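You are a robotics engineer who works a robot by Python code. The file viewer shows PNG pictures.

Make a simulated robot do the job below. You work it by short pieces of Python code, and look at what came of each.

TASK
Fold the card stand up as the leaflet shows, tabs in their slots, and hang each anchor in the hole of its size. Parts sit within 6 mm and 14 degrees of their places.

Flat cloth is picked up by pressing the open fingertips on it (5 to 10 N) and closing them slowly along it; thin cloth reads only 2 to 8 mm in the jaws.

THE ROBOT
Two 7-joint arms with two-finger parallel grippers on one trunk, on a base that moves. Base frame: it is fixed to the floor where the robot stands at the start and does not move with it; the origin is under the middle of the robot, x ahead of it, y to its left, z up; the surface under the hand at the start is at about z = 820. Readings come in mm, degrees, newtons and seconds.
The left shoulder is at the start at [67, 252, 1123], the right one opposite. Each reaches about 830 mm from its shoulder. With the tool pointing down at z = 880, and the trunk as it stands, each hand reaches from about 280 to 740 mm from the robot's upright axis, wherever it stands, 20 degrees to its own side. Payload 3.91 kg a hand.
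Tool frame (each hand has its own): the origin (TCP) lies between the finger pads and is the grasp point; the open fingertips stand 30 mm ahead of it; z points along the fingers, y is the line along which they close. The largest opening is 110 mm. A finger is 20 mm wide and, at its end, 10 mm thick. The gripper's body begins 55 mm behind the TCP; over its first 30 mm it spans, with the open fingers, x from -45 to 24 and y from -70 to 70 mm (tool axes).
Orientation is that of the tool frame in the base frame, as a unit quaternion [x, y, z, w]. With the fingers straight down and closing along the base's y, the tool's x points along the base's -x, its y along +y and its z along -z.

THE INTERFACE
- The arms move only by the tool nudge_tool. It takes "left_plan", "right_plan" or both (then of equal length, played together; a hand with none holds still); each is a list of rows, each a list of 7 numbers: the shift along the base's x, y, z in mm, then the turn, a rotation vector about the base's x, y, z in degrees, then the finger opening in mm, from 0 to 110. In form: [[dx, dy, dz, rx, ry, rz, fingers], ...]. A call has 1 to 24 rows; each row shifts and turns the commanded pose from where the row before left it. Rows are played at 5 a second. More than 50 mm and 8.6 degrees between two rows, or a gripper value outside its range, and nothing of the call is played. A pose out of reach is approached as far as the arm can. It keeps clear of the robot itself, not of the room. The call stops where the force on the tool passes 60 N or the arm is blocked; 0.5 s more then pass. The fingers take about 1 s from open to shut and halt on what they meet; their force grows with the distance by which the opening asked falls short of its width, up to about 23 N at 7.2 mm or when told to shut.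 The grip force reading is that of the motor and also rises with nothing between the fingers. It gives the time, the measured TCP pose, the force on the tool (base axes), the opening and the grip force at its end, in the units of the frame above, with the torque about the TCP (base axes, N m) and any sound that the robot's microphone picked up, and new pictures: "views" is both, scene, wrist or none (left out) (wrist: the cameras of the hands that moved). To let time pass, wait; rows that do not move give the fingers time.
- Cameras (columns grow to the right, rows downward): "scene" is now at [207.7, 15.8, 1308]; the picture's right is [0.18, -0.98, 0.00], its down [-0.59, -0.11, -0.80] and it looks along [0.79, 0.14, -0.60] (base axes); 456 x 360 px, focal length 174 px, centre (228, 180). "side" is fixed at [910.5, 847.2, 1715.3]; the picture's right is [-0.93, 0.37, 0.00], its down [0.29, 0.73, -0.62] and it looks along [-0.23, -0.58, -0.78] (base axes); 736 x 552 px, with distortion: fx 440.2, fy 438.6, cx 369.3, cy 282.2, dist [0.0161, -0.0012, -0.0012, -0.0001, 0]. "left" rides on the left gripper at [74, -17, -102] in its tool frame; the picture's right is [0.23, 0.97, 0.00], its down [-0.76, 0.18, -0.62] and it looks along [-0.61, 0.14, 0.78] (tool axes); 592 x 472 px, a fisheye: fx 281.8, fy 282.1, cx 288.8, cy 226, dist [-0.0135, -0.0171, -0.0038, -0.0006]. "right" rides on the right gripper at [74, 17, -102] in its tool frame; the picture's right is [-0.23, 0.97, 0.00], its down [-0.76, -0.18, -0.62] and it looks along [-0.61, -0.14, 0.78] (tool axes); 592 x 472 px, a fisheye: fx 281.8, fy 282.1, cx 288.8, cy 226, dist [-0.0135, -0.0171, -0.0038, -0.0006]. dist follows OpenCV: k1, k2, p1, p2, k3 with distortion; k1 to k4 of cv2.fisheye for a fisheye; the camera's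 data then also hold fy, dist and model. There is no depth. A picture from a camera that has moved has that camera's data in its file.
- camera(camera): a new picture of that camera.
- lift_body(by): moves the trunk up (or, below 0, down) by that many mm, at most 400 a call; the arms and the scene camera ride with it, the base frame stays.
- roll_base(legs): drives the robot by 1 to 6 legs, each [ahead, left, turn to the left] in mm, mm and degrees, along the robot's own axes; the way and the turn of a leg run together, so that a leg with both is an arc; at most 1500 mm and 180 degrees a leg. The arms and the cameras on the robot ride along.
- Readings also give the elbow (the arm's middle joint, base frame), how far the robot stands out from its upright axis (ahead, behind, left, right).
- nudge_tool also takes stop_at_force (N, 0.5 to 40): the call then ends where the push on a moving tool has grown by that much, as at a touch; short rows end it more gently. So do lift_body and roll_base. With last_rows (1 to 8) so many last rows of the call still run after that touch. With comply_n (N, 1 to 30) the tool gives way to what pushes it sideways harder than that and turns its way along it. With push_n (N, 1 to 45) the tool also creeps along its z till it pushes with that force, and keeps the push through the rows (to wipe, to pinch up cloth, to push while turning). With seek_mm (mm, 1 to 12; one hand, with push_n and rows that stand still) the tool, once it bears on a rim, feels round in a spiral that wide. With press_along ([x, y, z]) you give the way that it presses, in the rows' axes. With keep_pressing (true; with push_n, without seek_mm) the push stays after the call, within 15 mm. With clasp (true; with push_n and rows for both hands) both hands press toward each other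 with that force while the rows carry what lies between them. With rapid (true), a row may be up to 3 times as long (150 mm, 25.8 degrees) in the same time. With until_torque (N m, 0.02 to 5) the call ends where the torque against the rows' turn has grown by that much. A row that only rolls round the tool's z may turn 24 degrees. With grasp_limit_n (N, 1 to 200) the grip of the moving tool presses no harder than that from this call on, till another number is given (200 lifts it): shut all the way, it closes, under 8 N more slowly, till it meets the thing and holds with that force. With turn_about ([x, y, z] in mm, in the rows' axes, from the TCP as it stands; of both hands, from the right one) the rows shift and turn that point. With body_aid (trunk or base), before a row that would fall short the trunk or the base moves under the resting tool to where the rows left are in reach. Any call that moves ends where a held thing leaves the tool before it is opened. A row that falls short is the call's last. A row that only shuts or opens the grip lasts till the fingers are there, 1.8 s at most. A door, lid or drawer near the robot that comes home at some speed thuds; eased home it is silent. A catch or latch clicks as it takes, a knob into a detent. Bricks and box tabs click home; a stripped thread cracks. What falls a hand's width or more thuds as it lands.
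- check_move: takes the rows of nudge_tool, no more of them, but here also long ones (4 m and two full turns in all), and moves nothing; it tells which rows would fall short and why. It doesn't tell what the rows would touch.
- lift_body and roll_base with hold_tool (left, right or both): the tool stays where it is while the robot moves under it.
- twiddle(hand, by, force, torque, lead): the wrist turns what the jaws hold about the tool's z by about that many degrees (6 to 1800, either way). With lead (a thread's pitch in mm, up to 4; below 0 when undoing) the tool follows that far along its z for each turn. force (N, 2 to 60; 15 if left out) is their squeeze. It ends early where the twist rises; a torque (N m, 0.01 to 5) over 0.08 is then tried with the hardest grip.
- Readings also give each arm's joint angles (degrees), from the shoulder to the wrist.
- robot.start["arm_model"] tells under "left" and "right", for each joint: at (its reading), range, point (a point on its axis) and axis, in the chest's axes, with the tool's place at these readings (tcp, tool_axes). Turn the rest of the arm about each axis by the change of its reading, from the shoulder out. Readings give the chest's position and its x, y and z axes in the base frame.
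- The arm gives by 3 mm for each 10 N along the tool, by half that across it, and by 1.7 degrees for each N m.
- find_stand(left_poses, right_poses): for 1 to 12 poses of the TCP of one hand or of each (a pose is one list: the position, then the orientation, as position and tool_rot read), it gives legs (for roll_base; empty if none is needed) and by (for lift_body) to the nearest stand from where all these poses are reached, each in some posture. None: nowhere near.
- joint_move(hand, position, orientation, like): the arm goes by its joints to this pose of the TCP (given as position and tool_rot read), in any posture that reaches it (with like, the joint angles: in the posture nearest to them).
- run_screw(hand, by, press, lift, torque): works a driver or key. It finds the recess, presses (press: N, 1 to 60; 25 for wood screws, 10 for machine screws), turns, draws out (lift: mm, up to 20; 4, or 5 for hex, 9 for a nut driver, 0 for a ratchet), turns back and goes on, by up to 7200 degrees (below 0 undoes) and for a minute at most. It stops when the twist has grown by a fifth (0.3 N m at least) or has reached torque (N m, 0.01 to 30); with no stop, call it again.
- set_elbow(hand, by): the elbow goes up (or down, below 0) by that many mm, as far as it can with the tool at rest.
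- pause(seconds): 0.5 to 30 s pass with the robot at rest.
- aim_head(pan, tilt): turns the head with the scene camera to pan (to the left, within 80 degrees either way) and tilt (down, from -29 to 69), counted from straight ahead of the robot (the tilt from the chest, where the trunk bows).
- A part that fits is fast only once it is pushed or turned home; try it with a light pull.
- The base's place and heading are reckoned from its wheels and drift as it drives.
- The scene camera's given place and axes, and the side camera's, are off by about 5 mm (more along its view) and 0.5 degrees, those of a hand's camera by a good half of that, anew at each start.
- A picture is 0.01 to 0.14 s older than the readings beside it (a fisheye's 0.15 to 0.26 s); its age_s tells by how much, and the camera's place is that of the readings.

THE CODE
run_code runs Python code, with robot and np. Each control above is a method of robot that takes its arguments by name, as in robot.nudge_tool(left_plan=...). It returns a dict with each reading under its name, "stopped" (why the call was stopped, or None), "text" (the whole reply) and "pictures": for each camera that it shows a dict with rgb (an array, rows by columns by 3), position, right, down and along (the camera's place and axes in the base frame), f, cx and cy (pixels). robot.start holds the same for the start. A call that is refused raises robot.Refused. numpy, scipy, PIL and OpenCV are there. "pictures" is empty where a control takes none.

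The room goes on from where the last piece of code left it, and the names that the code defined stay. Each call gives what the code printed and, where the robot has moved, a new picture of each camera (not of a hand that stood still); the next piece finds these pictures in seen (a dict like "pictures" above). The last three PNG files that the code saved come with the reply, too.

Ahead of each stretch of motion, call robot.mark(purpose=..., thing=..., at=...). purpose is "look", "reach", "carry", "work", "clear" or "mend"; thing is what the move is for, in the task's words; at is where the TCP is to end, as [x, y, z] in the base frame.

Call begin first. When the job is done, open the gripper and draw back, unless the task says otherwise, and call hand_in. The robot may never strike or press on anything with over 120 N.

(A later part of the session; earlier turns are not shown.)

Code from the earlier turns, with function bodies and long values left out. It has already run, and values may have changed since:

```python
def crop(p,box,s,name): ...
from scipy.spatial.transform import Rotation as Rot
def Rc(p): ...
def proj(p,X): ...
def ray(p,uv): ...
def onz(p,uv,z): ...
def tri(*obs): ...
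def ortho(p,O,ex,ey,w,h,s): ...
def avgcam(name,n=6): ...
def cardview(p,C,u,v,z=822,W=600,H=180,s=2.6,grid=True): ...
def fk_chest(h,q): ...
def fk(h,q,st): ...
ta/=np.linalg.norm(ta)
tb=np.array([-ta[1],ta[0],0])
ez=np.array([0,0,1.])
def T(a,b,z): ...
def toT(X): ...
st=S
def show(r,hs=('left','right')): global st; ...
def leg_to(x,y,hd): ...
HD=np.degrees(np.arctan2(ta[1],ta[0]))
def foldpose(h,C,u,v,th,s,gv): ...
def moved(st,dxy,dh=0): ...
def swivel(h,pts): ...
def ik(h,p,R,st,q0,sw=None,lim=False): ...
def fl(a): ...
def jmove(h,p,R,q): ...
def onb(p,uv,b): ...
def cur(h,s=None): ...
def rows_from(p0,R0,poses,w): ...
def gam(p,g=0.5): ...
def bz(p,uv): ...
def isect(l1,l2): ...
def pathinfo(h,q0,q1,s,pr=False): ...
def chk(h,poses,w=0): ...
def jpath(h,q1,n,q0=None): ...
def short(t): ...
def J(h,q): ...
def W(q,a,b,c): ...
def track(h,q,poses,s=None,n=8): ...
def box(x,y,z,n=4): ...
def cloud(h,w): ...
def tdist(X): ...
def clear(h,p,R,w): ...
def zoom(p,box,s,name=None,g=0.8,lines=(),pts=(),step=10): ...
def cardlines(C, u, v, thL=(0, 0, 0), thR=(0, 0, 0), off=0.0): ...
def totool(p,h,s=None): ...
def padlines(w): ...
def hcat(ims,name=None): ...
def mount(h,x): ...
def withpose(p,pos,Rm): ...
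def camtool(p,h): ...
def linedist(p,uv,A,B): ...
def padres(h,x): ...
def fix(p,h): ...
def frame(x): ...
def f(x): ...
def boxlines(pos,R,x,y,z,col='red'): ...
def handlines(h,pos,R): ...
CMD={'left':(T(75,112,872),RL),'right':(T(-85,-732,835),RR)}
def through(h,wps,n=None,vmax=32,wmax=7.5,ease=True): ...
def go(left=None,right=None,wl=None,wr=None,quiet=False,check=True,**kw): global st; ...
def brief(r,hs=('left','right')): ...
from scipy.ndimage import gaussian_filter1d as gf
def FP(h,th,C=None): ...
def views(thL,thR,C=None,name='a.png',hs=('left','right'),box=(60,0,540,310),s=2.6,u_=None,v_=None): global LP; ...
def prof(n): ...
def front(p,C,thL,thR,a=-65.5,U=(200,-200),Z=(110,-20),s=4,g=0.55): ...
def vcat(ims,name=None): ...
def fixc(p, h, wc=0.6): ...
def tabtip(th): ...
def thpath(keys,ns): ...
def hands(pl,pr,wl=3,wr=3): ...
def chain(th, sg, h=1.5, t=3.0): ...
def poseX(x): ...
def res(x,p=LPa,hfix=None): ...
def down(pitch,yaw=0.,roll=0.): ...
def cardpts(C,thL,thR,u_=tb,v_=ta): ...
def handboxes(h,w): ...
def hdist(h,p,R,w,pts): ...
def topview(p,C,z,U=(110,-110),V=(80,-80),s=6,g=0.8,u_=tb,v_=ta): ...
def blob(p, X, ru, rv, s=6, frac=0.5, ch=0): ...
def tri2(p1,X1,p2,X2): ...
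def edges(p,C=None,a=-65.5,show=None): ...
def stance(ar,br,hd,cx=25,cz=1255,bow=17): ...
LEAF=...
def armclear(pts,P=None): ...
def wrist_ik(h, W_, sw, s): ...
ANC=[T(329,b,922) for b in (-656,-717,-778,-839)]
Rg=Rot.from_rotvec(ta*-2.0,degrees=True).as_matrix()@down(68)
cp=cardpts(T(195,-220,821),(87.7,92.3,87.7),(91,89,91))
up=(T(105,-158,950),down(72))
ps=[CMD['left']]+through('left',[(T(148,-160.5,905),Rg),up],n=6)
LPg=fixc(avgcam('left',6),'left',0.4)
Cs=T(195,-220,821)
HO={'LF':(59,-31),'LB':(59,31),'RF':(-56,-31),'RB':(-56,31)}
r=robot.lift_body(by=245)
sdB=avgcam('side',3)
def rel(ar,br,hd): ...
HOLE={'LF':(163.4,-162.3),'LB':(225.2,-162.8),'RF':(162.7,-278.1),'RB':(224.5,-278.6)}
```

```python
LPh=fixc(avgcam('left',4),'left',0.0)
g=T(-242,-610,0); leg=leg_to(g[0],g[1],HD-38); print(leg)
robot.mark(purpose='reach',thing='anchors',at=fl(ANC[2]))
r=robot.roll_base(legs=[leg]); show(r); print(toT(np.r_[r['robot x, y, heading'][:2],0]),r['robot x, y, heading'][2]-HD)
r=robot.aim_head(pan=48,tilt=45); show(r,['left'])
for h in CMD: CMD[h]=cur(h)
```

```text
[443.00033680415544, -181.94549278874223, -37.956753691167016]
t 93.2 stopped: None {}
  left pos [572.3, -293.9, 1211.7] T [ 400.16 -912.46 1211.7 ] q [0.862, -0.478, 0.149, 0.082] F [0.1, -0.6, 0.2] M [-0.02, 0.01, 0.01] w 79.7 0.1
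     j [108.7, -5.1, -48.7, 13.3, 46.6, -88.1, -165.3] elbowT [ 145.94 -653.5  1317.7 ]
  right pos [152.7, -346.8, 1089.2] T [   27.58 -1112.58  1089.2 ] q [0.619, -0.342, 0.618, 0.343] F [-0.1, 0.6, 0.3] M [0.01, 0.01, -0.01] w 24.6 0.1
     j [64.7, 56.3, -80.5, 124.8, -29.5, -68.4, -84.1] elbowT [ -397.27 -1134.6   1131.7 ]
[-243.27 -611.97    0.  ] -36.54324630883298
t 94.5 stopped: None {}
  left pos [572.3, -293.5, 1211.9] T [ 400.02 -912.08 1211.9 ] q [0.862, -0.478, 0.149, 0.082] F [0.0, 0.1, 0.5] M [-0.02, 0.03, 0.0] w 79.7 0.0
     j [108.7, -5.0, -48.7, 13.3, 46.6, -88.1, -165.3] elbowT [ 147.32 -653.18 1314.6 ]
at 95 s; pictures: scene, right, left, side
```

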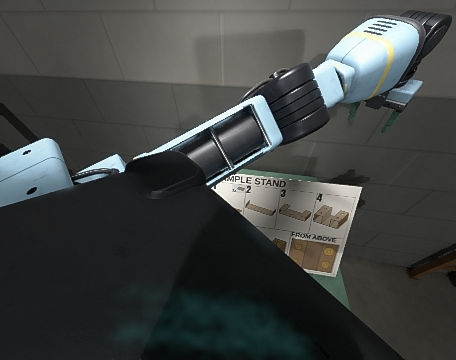

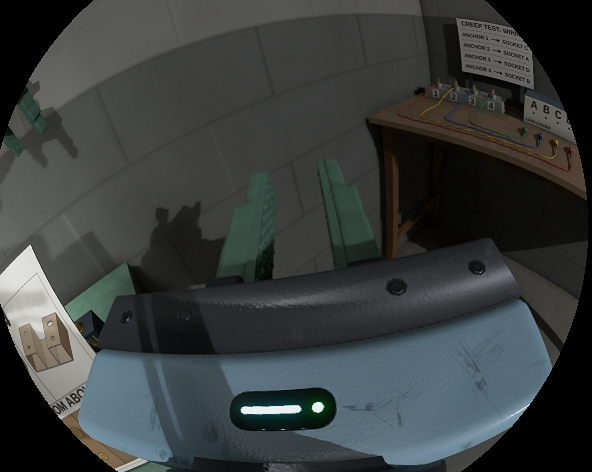

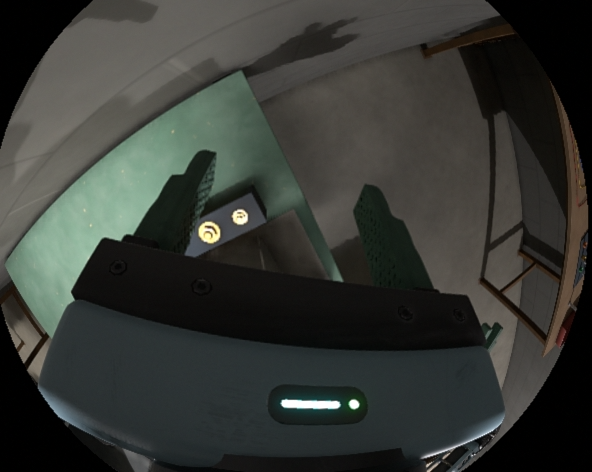

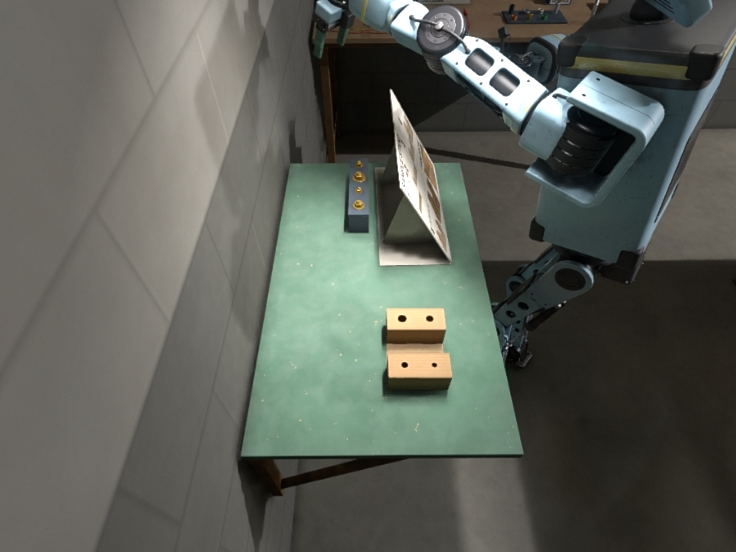

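```python
LPi=fixc(avgcam('left',4),'left',0.0)
print('corners',toT(onz(LPi,(242,69),820)),toT(onz(LPi,(5.5,263.5),820)),toT(onz(LPi,(342,279),820)))
print('anchors',toT(onz(LPi,(209.3,232),890)),toT(onz(LPi,(240,216.7),890)))
print('before',toT(onz(LPh,(521.5,119),892)),toT(onz(LPh,(534,129.5),891)),toT(onz(LPh,(545.5,139),893)))
hov=(T(338,-775,1020),down(90,-4))
ps=through('left',[(T(365,-830,1130),down(78,-20)),hov],n=12)
print(robot.check_move(left_plan=rows_from(*CMD['left'],ps,56))['text'])
for (p,R),(q,e,pts) in zip(ps,track('left',st['left_joint angles'],ps,n=2)):
    print('   ',toT(p).round(),q.round(),round(e,1),'sw',round(swivel('left',pts)),'clear',round(armclear(pts)),hdist('left',p,R,60,LEAF))
print([(sw,round(armclear(wrist_ik('left',hov[0]+ez*190,sw,st)[0]))) for sw in range(30,120,10)])
```

```text
corners [ 560.78 -926.35  820.  ] [540.    -8.23 820.  ] [  95.24 -931.83  820.  ]
anchors [ 330.2  -759.06  890.  ] [ 330.87 -818.87  890.  ]
before [ 332.11 -659.52  892.  ] [ 332.04 -721.21  891.  ] [ 332.87 -783.38  893.  ]
every row is in reach
    [ 396. -903. 1205.] [ 103.    1.  -49.   29.   46.  -94. -158.] 0.0 sw 50 clear 125 f1:162
    [ 389. -885. 1190.] [  98.    6.  -48.   42.   46. -100. -150.] 0.0 sw 50 clear 92 f1:148
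    [ 382. -868. 1175.] [  94.    9.  -48.   50.   47. -103. -144.] 0.0 sw 50 clear 68 f1:136
    [ 375. -852. 1158.] [  91.   12.  -47.   57.   47. -106. -139.] 0.0 sw 49 clear 48 f1:125
    [ 369. -838. 1141.] [  88.   14.  -47.   61.   47. -108. -135.] 0.0 sw 49 clear 30 f1:116
    [ 363. -825. 1123.] [  85.   15.  -46.   65.   47. -110. -131.] 0.0 sw 48 clear 14 mot:105
    [ 357. -813. 1104.] [  82.   17.  -45.   68.   48. -111. -127.] 0.0 sw 48 clear -1 mot:91
    [ 352. -802. 1084.] [  79.   18.  -44.   70.   48. -112. -124.] 0.0 sw 47 clear -15 mot:76
    [ 347. -792. 1063.] [  76.   19.  -43.   71.   49. -112. -121.] 0.0 sw 46 clear -29 mot:64
    [ 342. -783. 1042.] [  73.   20.  -42.   72.   49. -112. -118.] 0.0 sw 46 clear -41 mot:57
    [ 339. -777. 1027.] [  71.   20.  -42.   72.   49. -112. -116.] 0.0 sw 45 clear -47 mot:55
    [ 338. -775. 1020.] [  71.   20.  -42.   72.   50. -112. -115.] 0.0 sw 45 clear -49 mot:55
[(30, -44), (40, -50), (50, -44), (60, -24), (70, 1), (80, 30), (90, 58), (100, 87), (110, 97)]
at 95 s; pictures: scene, side
```

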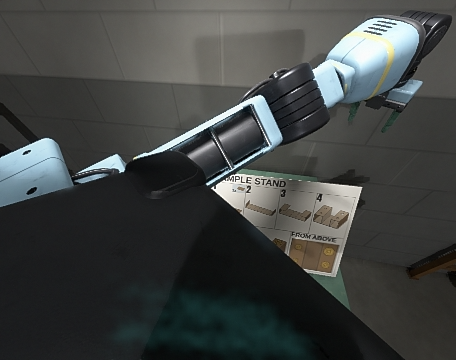

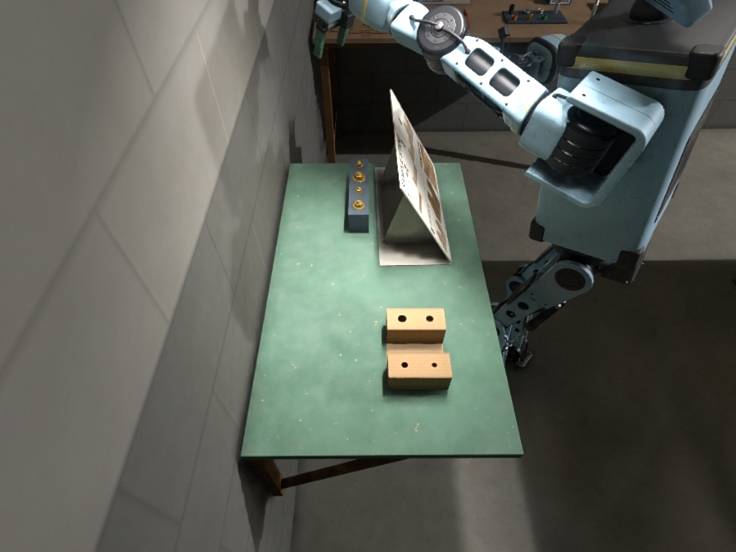

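```python
q=np.array(st['left_joint angles']); p,R,pts=fk('left',q,st); print(swivel('left',pts))
q2=q
for sw in (60,70,80,90,100): q2,e,pts2=ik('left',p,R,st,q2,sw)
by=pts2[3][2]-pts[3][2]; print(q2,by)
robot.mark(purpose='reach',thing='largest anchor',at=fl(T(330,-759,922)))
r=robot.set_elbow(hand='left',by=float(by)); show(r,['left']); CMD['left']=cur('left')
print(swivel('left',fk('left',st['left_joint angles'],st)[2]))
hov=(T(338,-755,1020),down(90,-2))
ps=through('left',[(T(368,-820,1120),down(74,-20)),hov],n=12)
print(robot.check_move(left_plan=rows_from(*CMD['left'],ps,56))['text'])
for (p,R),(q,e,pts) in zip(ps,track('left',st['left_joint angles'],ps,n=2)):
    print('   ',toT(p).round(),q.round(),round(e,1),'sw',round(swivel('left',pts)),'clear',round(armclear(pts)),hdist('left',p,R,60,LEAF))
```

```text
50.577848028475756
[ 113.81   -3.48  -97.49   13.24   95.58  -82.64 -163.46] 5.617255329965701
t 95.2 stopped: None {}
  left pos [571.8, -293.6, 1211.9] T [ 399.58 -912.35 1211.9 ] q [0.862, -0.478, 0.149, 0.082] F [-0.7, 0.3, -0.2] M [-0.03, 0.01, 0.0] w 79.7 0.0
     j [110.2, -6.7, -48.3, 8.7, 46.4, -86.5, -167.1] elbowT [ 138.51 -655.08 1324.9 ]
-130.09924263207424
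every row is in reach
    [ 397. -903. 1204.] [ 112.   -9.  -49.    2.   47.  -85. -168.] 5.4 sw -129 clear 186 f1:162
    [ 391. -885. 1188.] [ 111.   -8.  -52.    2.   49.  -87. -166.] 17.9 sw -126 clear 179 f1:149
    [ 385. -867. 1172.] [ 110.   -8.  -57.    2.   54.  -89. -163.] 29.8 sw -122 clear 170 f1:138
    [ 379. -850. 1155.] [ 108.   -7.  -64.    2.   60.  -91. -160.] 41.1 sw -115 clear 160 f1:129
    [ 374. -834. 1137.] [ 107.   -7.  -73.    2.   68.  -92. -157.] 51.6 sw -106 clear 148 mot:116
    [ 368. -819. 1119.] [ 105.   -6.  -83.    2.   77.  -93. -155.] 61.1 sw -96 clear 134 mot:100
    [ 362. -805. 1100.] [ 104.   -5.  -92.    2.   88.  -95. -152.] 65.1 sw -87 clear 120 mot:87
    [ 356. -791. 1081.] [ 102.   -4. -101.    2.   97.  -97. -149.] 68.4 sw -79 clear 104 mot:75
    [ 350. -778. 1061.] [ 100.   -3. -109.    2.  107.  -98. -147.] 71.0 sw -71 clear 88 mot:64
    [ 344. -766. 1040.] [  98.   -2. -116.    2.  115.  -99. -144.] 72.8 sw -64 clear 73 mot:58
    [ 340. -758. 1026.] [  97.   -2. -122.    2.  121.  -99. -143.] 73.5 sw -58 clear 62 mot:56
    [ 338. -755. 1020.] [  96.   -2. -127.    2.  127.  -99. -142.] 73.7 sw -53 clear 56 mot:56
at 95 s; pictures: scene, right, side
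```

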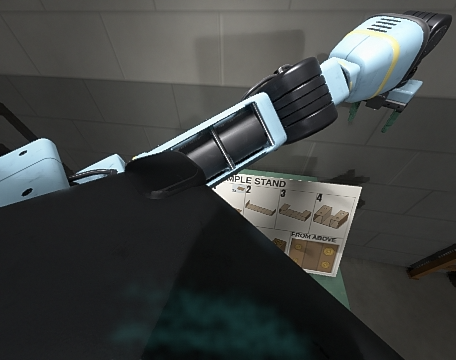

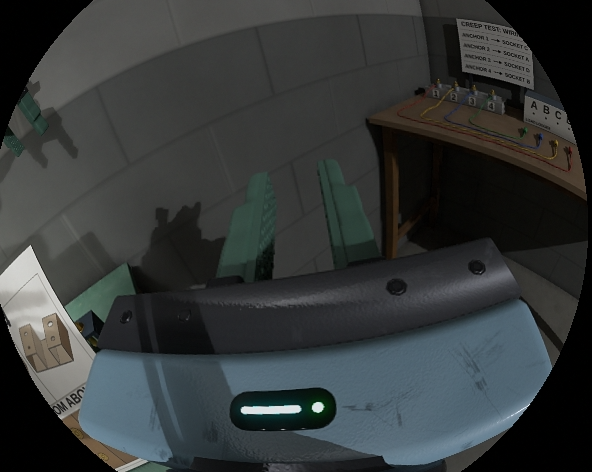

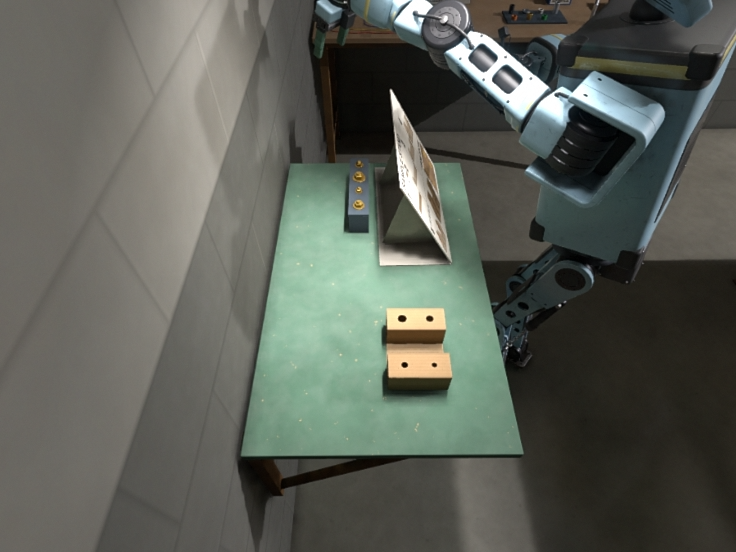

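```python
ps=through('left',[(T(382,-868,1172),down(72,-30))],n=4)
r=go(left=ps,wl=[72,66,60,56])
def elbow_to(sw_t):
    q=np.array(st['left_joint angles']); p,R,pts=fk('left',q,st); s0=swivel('left',pts); q2=q
    for sw in np.linspace(s0,sw_t,6)[1:]: q2,e,pts2=ik('left',p,R,st,q2,sw)
    print('swivel',round(s0),'->',sw_t,q2.round(),round(pts2[3][2]-pts[3][2])); return float(pts2[3][2]-pts[3][2])
assert st['left_joint angles'][3]>30
r=robot.set_elbow(hand='left',by=elbow_to(100)); st=r; brief(r,['left'])
print(swivel('left',fk('left',st['left_joint angles'],st)[2]))
ps=through('left',[(T(360,-805,1095),down(77,-16)),hov],n=9)
print(robot.check_move(left_plan=rows_from(*CMD['left'],ps,56))['text'])
def predict(ps,w=56):
    for (p,R),(q,e,pts) in zip(ps,track('left',st['left_joint angles'],ps,n=2)):
        print('   ',toT(p).round(),q.round(),round(e,1),'sw',round(swivel('left',pts)),'clear',round(armclear(pts)),hdist('left',p,R,w,LEAF))
predict(ps)
```

```text
t 96.5 stopped: None {"left joints allow a turn about the tool's z of": [30.0, -350.0]}
  left T [ 382.1 -866.4 1171.3] err [ 0.1  1.6 -0.7] [ 0.  -0.1 -0. ] F [-0.5 -0.3  0.5] M [0.02 0.02 0.02] w 55.2 0.1 j [  93.   11.  -48.   54.   46. -103. -145.] el [ 208. -581. 1228.]
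swivel 50 -> 100 [ 114.   17.  -99.   54.   91.  -81. -136.] 96
t 98.4 stopped: None {}
  left T [ 382.3 -866.5 1170.8] err [ 0.3  1.5 -1.2] [ 0.  -0.1 -0. ] F [0.1 0.3 0.2] M [-0.04  0.04 -0.04] w 55.2 0.2 j [ 112.   17.  -95.   54.   88.  -83. -136.] el [ 218. -555. 1318.]
96.76486014810612
every row is in reach
    [ 379. -859. 1162.] [ 112.   18.  -96.   57.   88.  -82. -133.] 0.0 sw 97 clear 143 f1:131
    [ 374. -843. 1143.] [ 111.   22.  -97.   63.   87.  -82. -127.] 0.0 sw 97 clear 136 f1b:121
    [ 368. -827. 1123.] [ 110.   25.  -98.   68.   87.  -82. -121.] 0.0 sw 98 clear 129 mot:105
    [ 362. -811. 1103.] [ 109.   27.  -98.   72.   87.  -82. -116.] 0.0 sw 98 clear 121 mot:88
    [ 356. -796. 1083.] [ 107.   29.  -99.   74.   87.  -82. -112.] 0.0 sw 98 clear 112 mot:74
    [ 350. -782. 1062.] [ 105.   31.  -99.   75.   89.  -82. -108.] 0.0 sw 98 clear 102 mot:64
    [ 344. -768. 1041.] [ 103.   32.  -99.   76.   91.  -82. -105.] 0.0 sw 97 clear 92 mot:58
    [ 340. -759. 1027.] [ 102.   33.  -99.   77.   92.  -82. -104.] 0.0 sw 97 clear 86 mot:56
    [ 338. -755. 1020.] [ 101.   34.  -99.   77.   93.  -82. -103.] 0.0 sw 97 clear 83 mot:56
at 98 s; pictures: scene, right, left, side
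```

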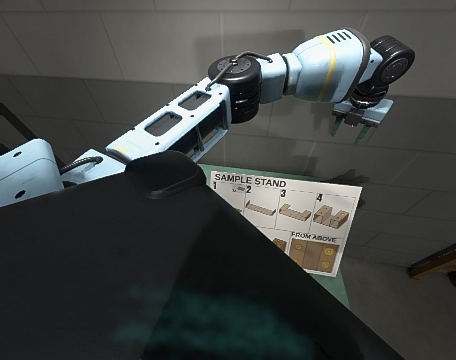

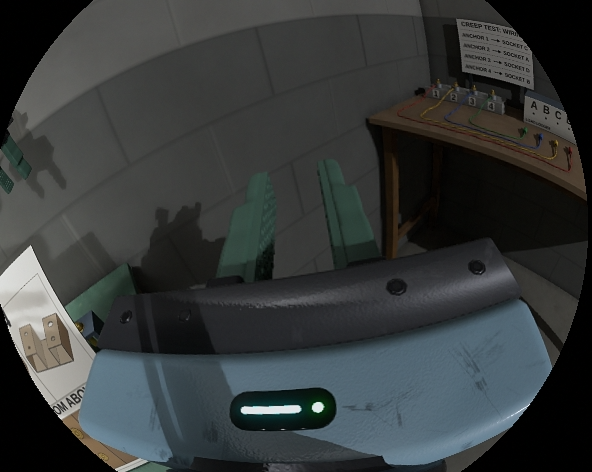

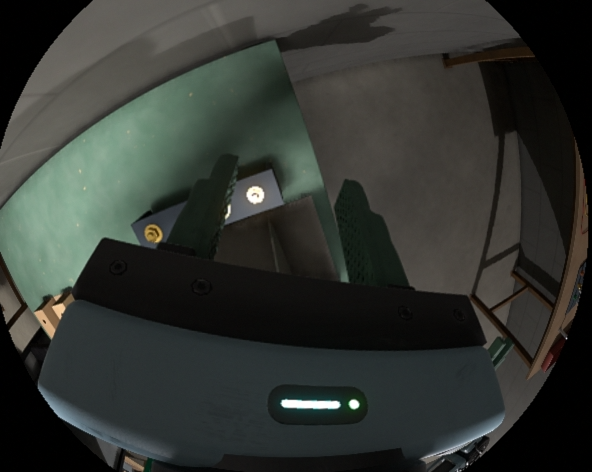

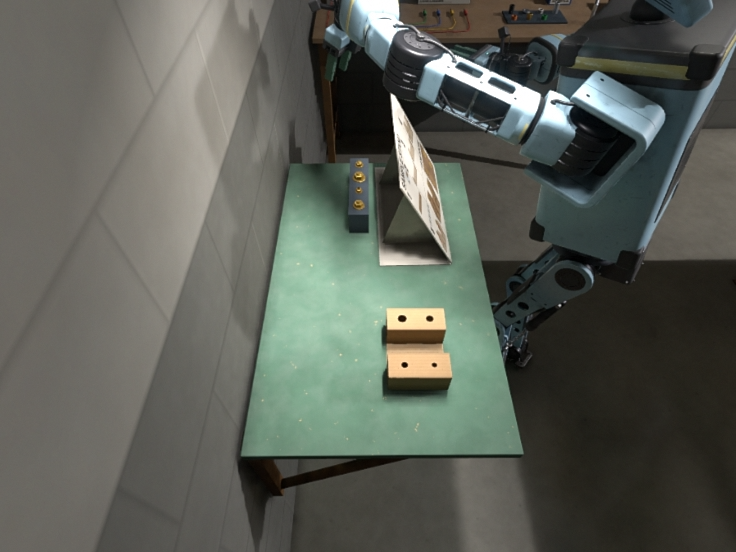

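```python
LPj=fixc(avgcam('left',4),'left',0.3)
hov=(T(331,-758,995),down(90,0))
ps=through('left',[(T(358,-802,1090),down(80,-14)),hov],n=9)
r=go(left=ps)
def state():
    pts=fk('left',st['left_joint angles'],st)[2]; print('swivel',round(swivel('left',pts)),'clear',round(armclear(pts)))
state()
LPk=fixc(avgcam('left',8),'left',0.4)
topview(LPk,T(330,-730,0),888,U=(150,-150),V=(50,-50),s=5).save('a.png')
```

```text
t 100.7 stopped: None {"left joints allow a turn about the tool's z of": [70.0, -270.0]}
  left T [ 332.7 -756.6  996.2] err [1.7 1.4 1.2] [ 0.1 -0.3 -0. ] F [ 0.3  0.4 -0.8] M [ 0.02  0.01 -0.02] w 55.2 0.1 j [  99.   34. -100.   77.   92.  -79. -100.] el [ 251. -466. 1239.]
swivel 98 clear 69
at 101 s; pictures: scene, right, left, side, a.png
```

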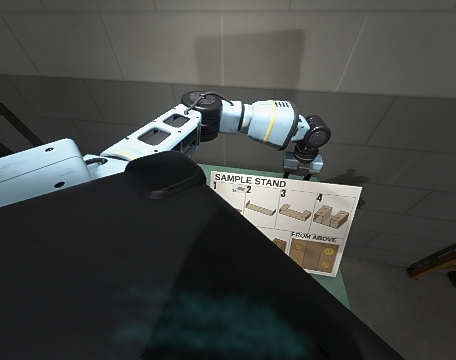

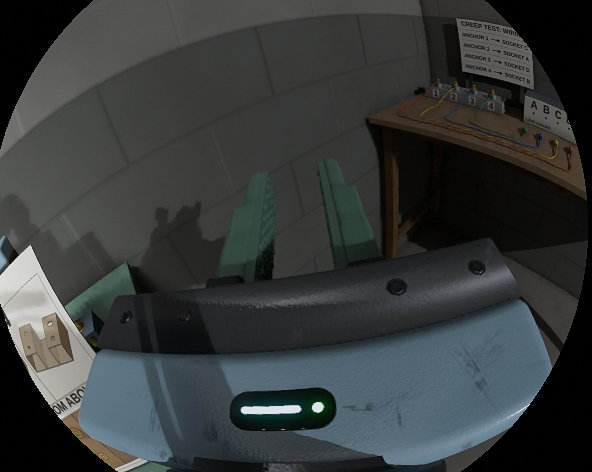

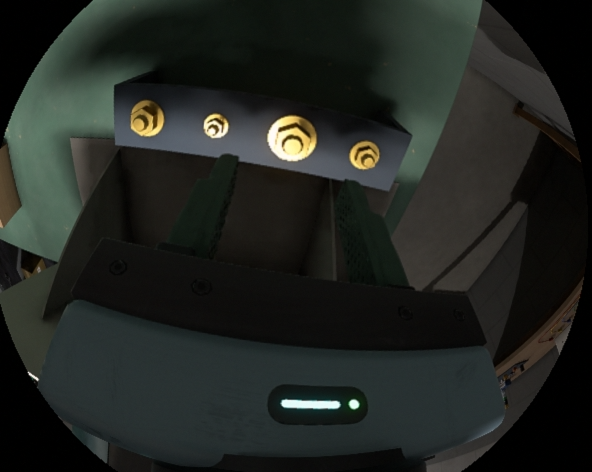

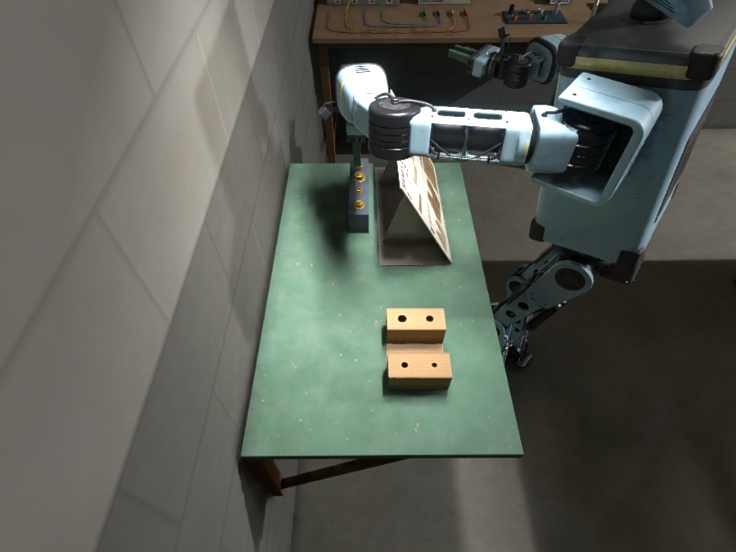

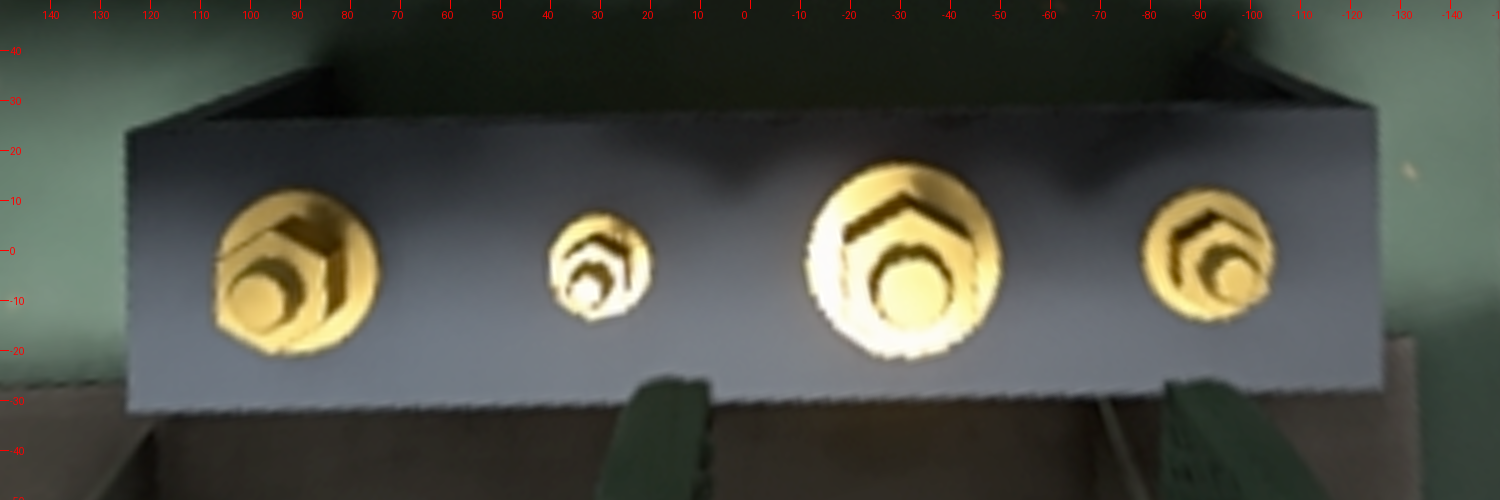

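```python
for X,uvj in [((329.3,-821.7),(255.3,194.8))]:
    X3,e=tri((LPk,proj(LPk,T(*X,888))),(LPj,uvj),(LPi,(240,216.7))); print(toT(X3),e)
for X,uvj in [((359,-855.5),(273.5,169)),((354,-605),(132,225))]:
    X3,e=tri((LPk,proj(LPk,T(*X,888))),(LPj,uvj)); print(toT(X3),e)
Rd=Rot.from_euler('z',0.9,degrees=True).as_matrix()
drift=lambda X:(np.array(X)-T(328,-746,0))@Rd.T+T(328.4,-730.4,0)
LEAF0=LEAF.copy(); LEAF=drift(LEAF0)
AN={1:(325.8,-639.3),2:(327,-700.3),3:(328.2,-760.7),4:(329.3,-821.7)}
Ra=down(90,1.1)
g=(T(*AN[3],924),Ra)
ps=through('left',[(T(*AN[3],955),Ra),g],n=6); predict(ps[-2:])
robot.mark(purpose='reach',thing='largest anchor',at=fl(g[0]))
r=go(left=ps,wl=[52,48,44,40,40,40],grasp_limit_n=200); state()
LPl=fixc(avgcam('left',6),'left',0.4)
def circ(X,r_): return [X+r_*(np.cos(t)*ta+np.sin(t)*tb) for t in np.linspace(0,2*np.pi,25)]
hcat([topview(LPl,T(*AN[3],0),890,U=(80,-80),V=(45,-45),s=5),zoom(LPl,(210,110,370,270),4,lines=[circ(T(*AN[3],890),19.5)],step=20)],'a.png');
```

```text
[ 331.33 -819.71  893.21] [0.2, 0.2, 0.2]
[ 358.03 -856.58  886.04] [0.6, 0.4]
[ 349.03 -591.98  866.46] [0.9, 0.5]
    [ 328. -761.  929.] [  93.   31. -102.   73.   89.  -73. -100.] 0.0 sw 100 clear 26 j6:41
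    [ 328. -761.  924.] [  93.   31. -102.   72.   89.  -73. -100.] 0.0 sw 100 clear 23 j6:41
t 102.2 stopped: None {"left joints allow a turn about the tool's z of": [70.0, -270.0]}
  left T [ 329.4 -759.9  925.6] err [1.2 0.8 1.6] [ 0.2 -0.2  0.1] F [-0.1  0.1  0.6] M [-0.01 -0.04  0.02] w 40.2 0.0 j [  93.   31. -103.   72.   89.  -73. -100.] el [ 246. -478. 1208.]
swivel 100 clear 24
at 102 s; pictures: scene, right, left, side, a.png
```

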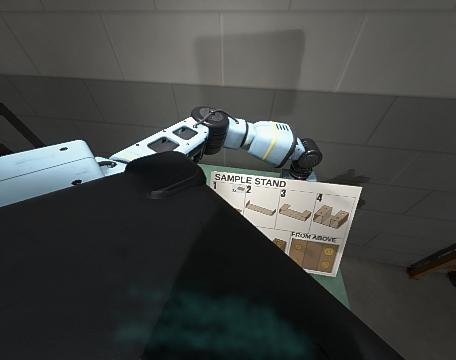

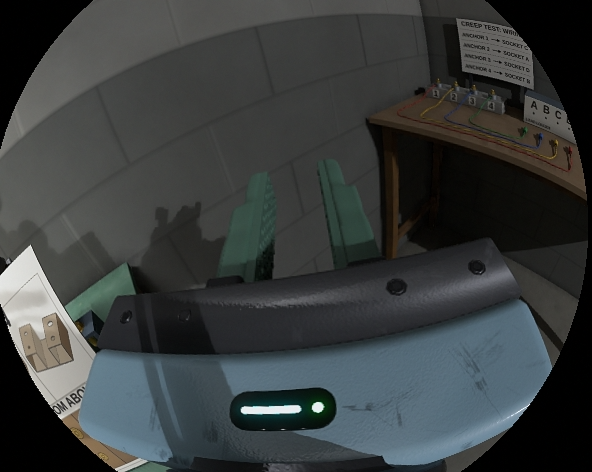

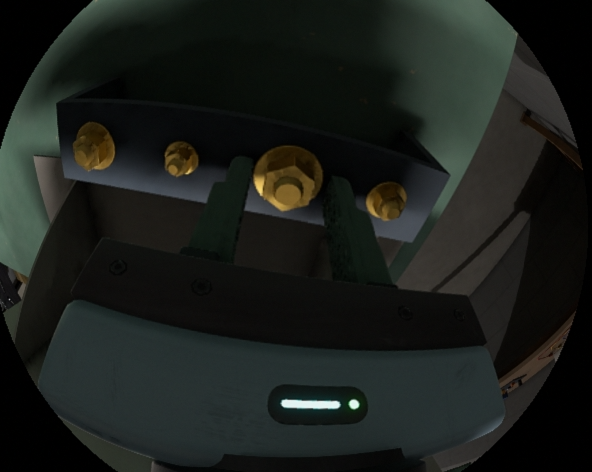

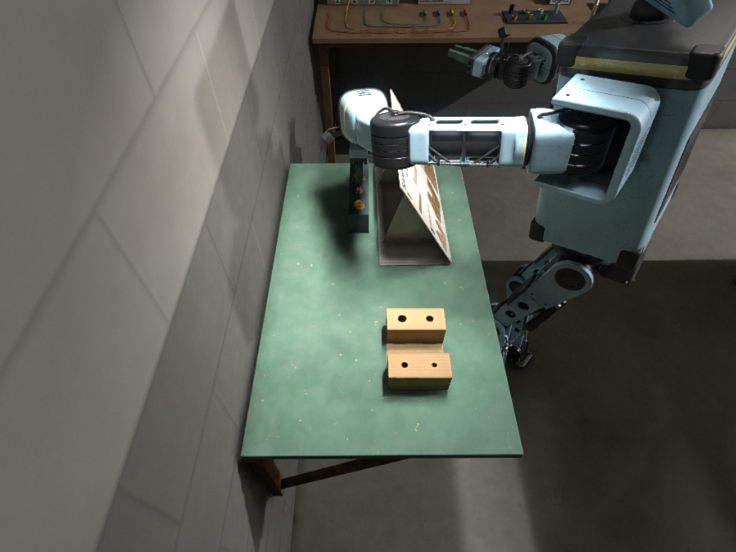

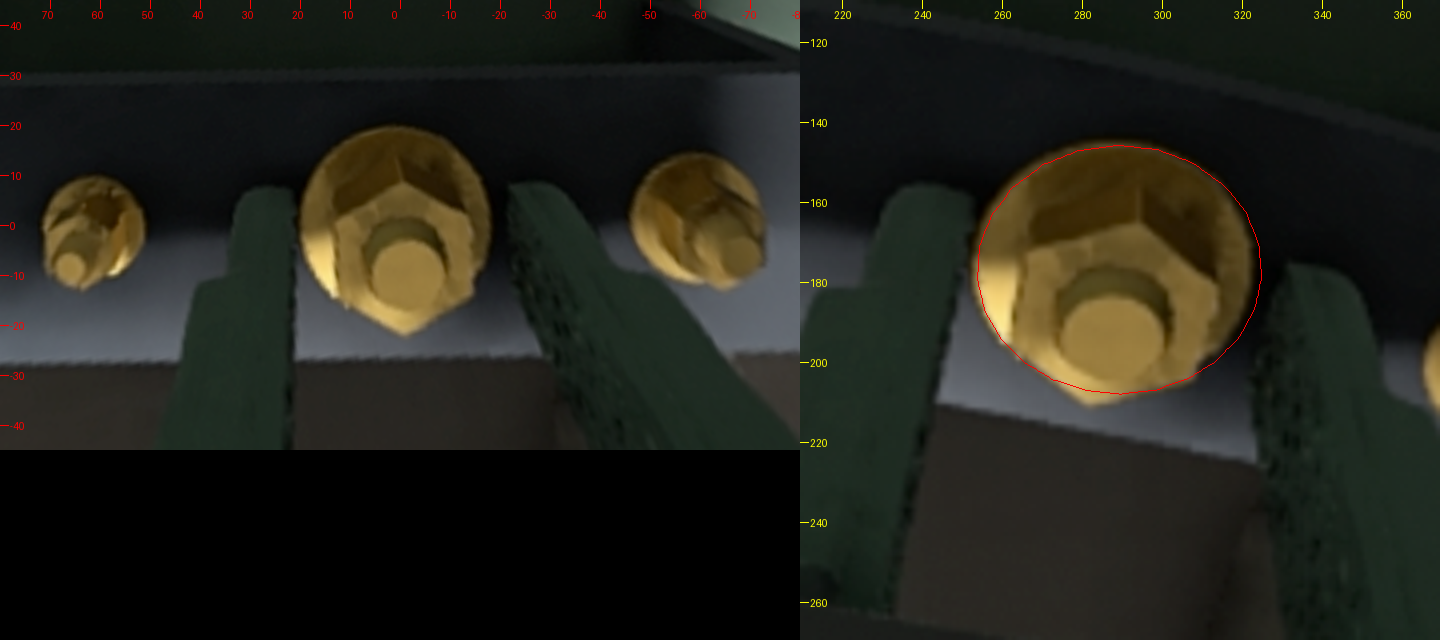

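```python
def rackedges(p,z):
    s=5; im=ortho(p,T(368,-590,z),-tb,-ta,280,80,s).astype(float); k=(im[...,2]-im[...,1])/(im.sum(2)+10)
    pr=gf(k[int(56*s):int(64*s)].mean(0),3,order=1); a=np.argmax(pr[:25*s])/s; b=255+np.argmin(pr[255*s:])/s
    return round(-590-a,1),round(-590-b,1),round(b-a,1)
for z in (884,886,888,890): print(z,rackedges(LPk,z),rackedges(LPl,z))
print(toT(LPk['position']),toT(LPl['position']))
vcat([topview(p,T(330,-730,0),889,U=(130,-130),V=(35,-35),s=6,g=0.6) for p in (LPk,LPl)],'a.png');
```

```text
884 (np.float64(-602.4), np.float64(-859.4), np.float64(257.0)) (np.float64(-599.4), np.float64(-860.0), np.float64(260.6))
886 (np.float64(-603.6), np.float64(-858.4), np.float64(254.8)) (np.float64(-601.4), np.float64(-858.4), np.float64(257.0))
888 (np.float64(-604.6), np.float64(-857.2), np.float64(252.6)) (np.float64(-603.4), np.float64(-856.6), np.float64(253.2))
890 (np.float64(-606.0), np.float64(-856.2), np.float64(250.2)) (np.float64(-605.4), np.float64(-855.0), np.float64(249.6))
[ 403.97 -740.59 1096.55] [ 400.58 -742.02 1025.15]
at 102 s; pictures: a.png
```

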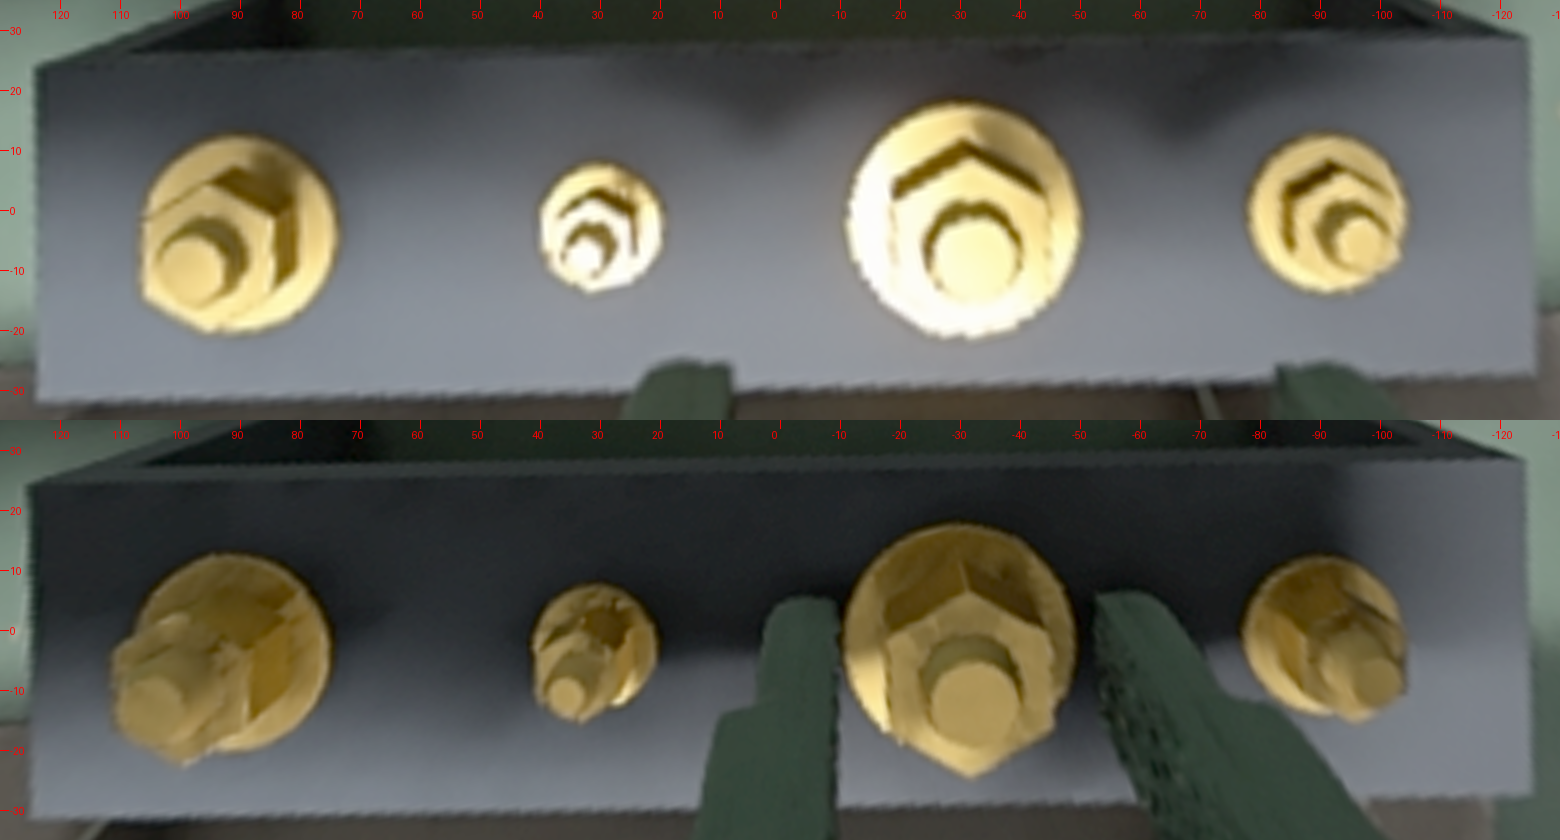

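```python
AN={1:(326.3,-639.4),2:(327.3,-699.9),3:(328.6,-760.6),4:(329.3,-821.2)}
g=(T(328.2,-760.7,922.5),Ra)
r=go(left=[g]*2,wl=[32,0],check=False)
assert 20<r['left_grip_width']<28
LPm=fixc(avgcam('left',4),'left',0.4)
top=(g[0]+ez*72,Ra)
robot.mark(purpose='carry',thing='largest anchor',at=fl(drift(T(*HOLE['RB'],919))))
r=go(left=[(g[0]+ez*d,Ra) for d in (5,17,33,50,64,72)]); state()
LPn=fixc(avgcam('left',6),'left',0.4); sdC=avgcam('side',6)
hcat([zoom(LPm,(230,100,350,240),4.5,step=20,g=0.6),zoom(LPn,(230,100,350,240),4.5,step=20,g=0.6),zoom(sdC,(335,135,385,200),9.6,g=0.6)],'a.png');
```

```text
t 102.9 stopped: None {"left joints allow a turn about the tool's z of": [70.0, -270.0]}
  left T [ 329.7 -760.1  923.4] err [1.5 0.6 0.9] [ 0.  -0.1  0.1] F [ 1.1 -0.7  3. ] M [-0.06  0.01 -0.03] w 24.2 23.2 j [  93.   31. -103.   72.   89.  -73. -100.] el [ 245. -480. 1207.]
t 104.5 stopped: None {"left joints allow a turn about the tool's z of": [70.0, -270.0]}
  left T [ 328.8 -761.1  996.2] err [ 0.6 -0.4  1.7] [ 0.2 -0.2  0.1] F [ 0.7  0.3 -2.1] M [ 0.02  0.01 -0.03] w 24.2 23.3 j [ 100.   33. -101.   77.   92.  -79.  -98.] el [ 250. -467. 1241.]
swivel 99 clear 67
at 104 s; pictures: scene, right, left, side, a.png
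```

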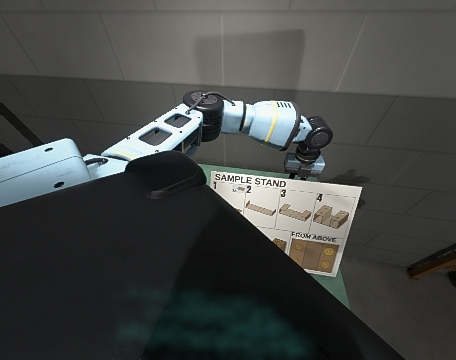

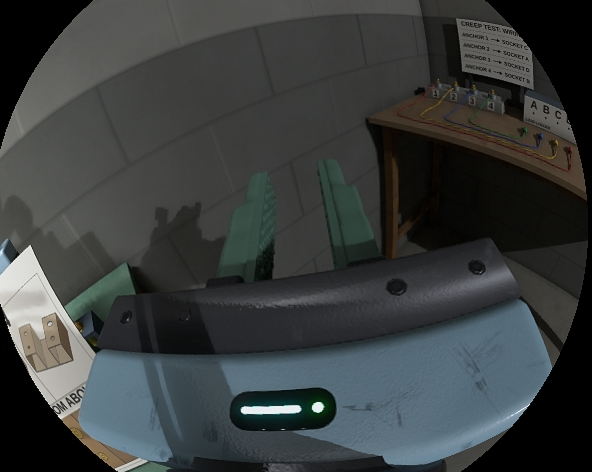

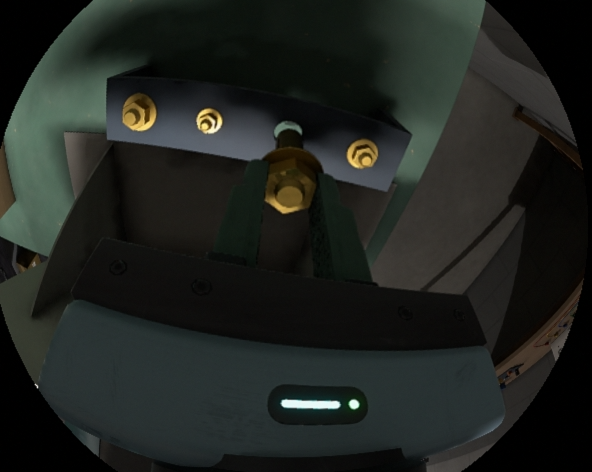

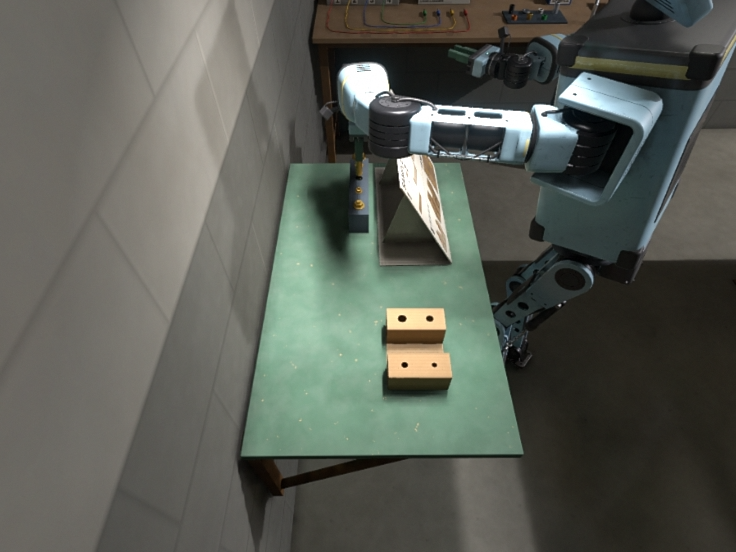

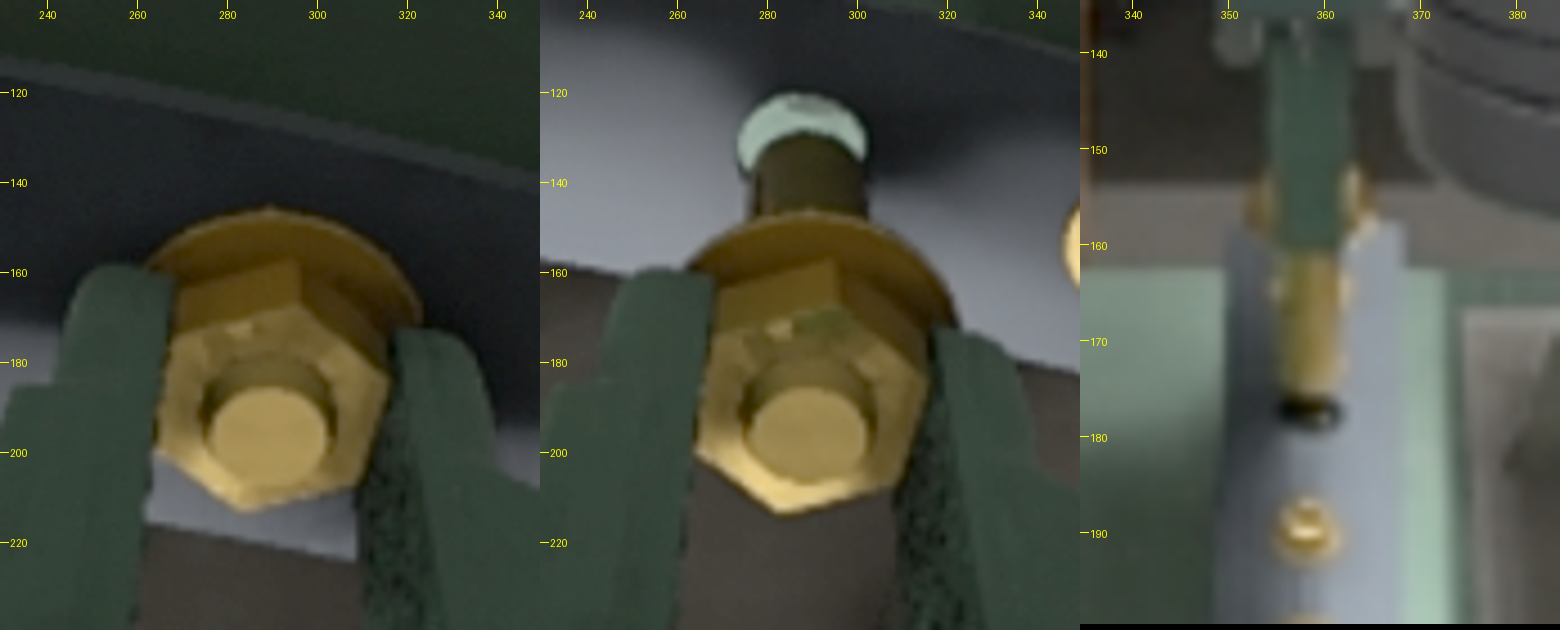

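```python
H={k:toT(drift(T(*x,0)))[:2] for k,x in HOLE.items()}; print(H)
Rh=down(90,30)
hovr=(T(*H['RB'],1002),Rh)
ps=through('left',[(T(340,-730,1016),Ra),(T(345,-600,1020),down(90,6)),(T(330,-420,1018),down(90,18)),hovr],n=19)
predict(ps[2::3],24)
r=go(left=ps); state()
LPo=fixc(avgcam('left',8),'left',0.4)
Cs=drift(T(194,-220.5,821))
hcat([topview(LPo,Cs,886,U=(110,-110),s=4),zoom(LPo,(230,90,350,240),4.3,step=20,g=0.6)],'a.png');
```

```text
{'LF': array([ 154.65, -149.36]), 'LB': array([ 216.45, -148.89]), 'RF': array([ 155.77, -265.15]), 'RB': array([ 217.57, -264.68])}
    [ 343. -694. 1018.] [ 102.   44. -101.   86.   92.  -81.  -99.] 0.0 sw 98 clear 93 mot:62
    [ 345. -598. 1020.] [ 104.   60. -102.   98.   91.  -81.  -99.] 0.0 sw 97 clear 94 mot:66
    [ 340. -503. 1019.] [ 105.   75. -103.  106.   89.  -82. -100.] 0.0 sw 96 clear 91 mot:62
    [ 329. -413. 1018.] [ 105.   89. -103.  111.   87.  -83. -103.] 0.0 sw 95 clear 105 mot:68
    [ 288. -334. 1012.] [ 105.  105. -102.  118.   85.  -84. -105.] 0.0 sw 94 clear 127 body:91
    [ 225. -271. 1003.] [ 103.  121. -102.  126.   83.  -83. -108.] 0.0 sw 94 clear 166 body:129
t 108.6 stopped: None {"left joints allow a turn about the tool's z of": [60.0, -280.0]}
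  left T [ 217.5 -264.7 1003.7] err [-0.  -0.   1.7] [ 0.2 -0.1  0. ] F [-0.4  0.  -2. ] M [-0.01 -0.   -0.01] w 24.2 23.0 j [ 104.  123. -103.  127.   82.  -83. -109.] el [ -29.  -88. 1229.]
swivel 93 clear 172
at 109 s; pictures: scene, right, left, side, a.png
```

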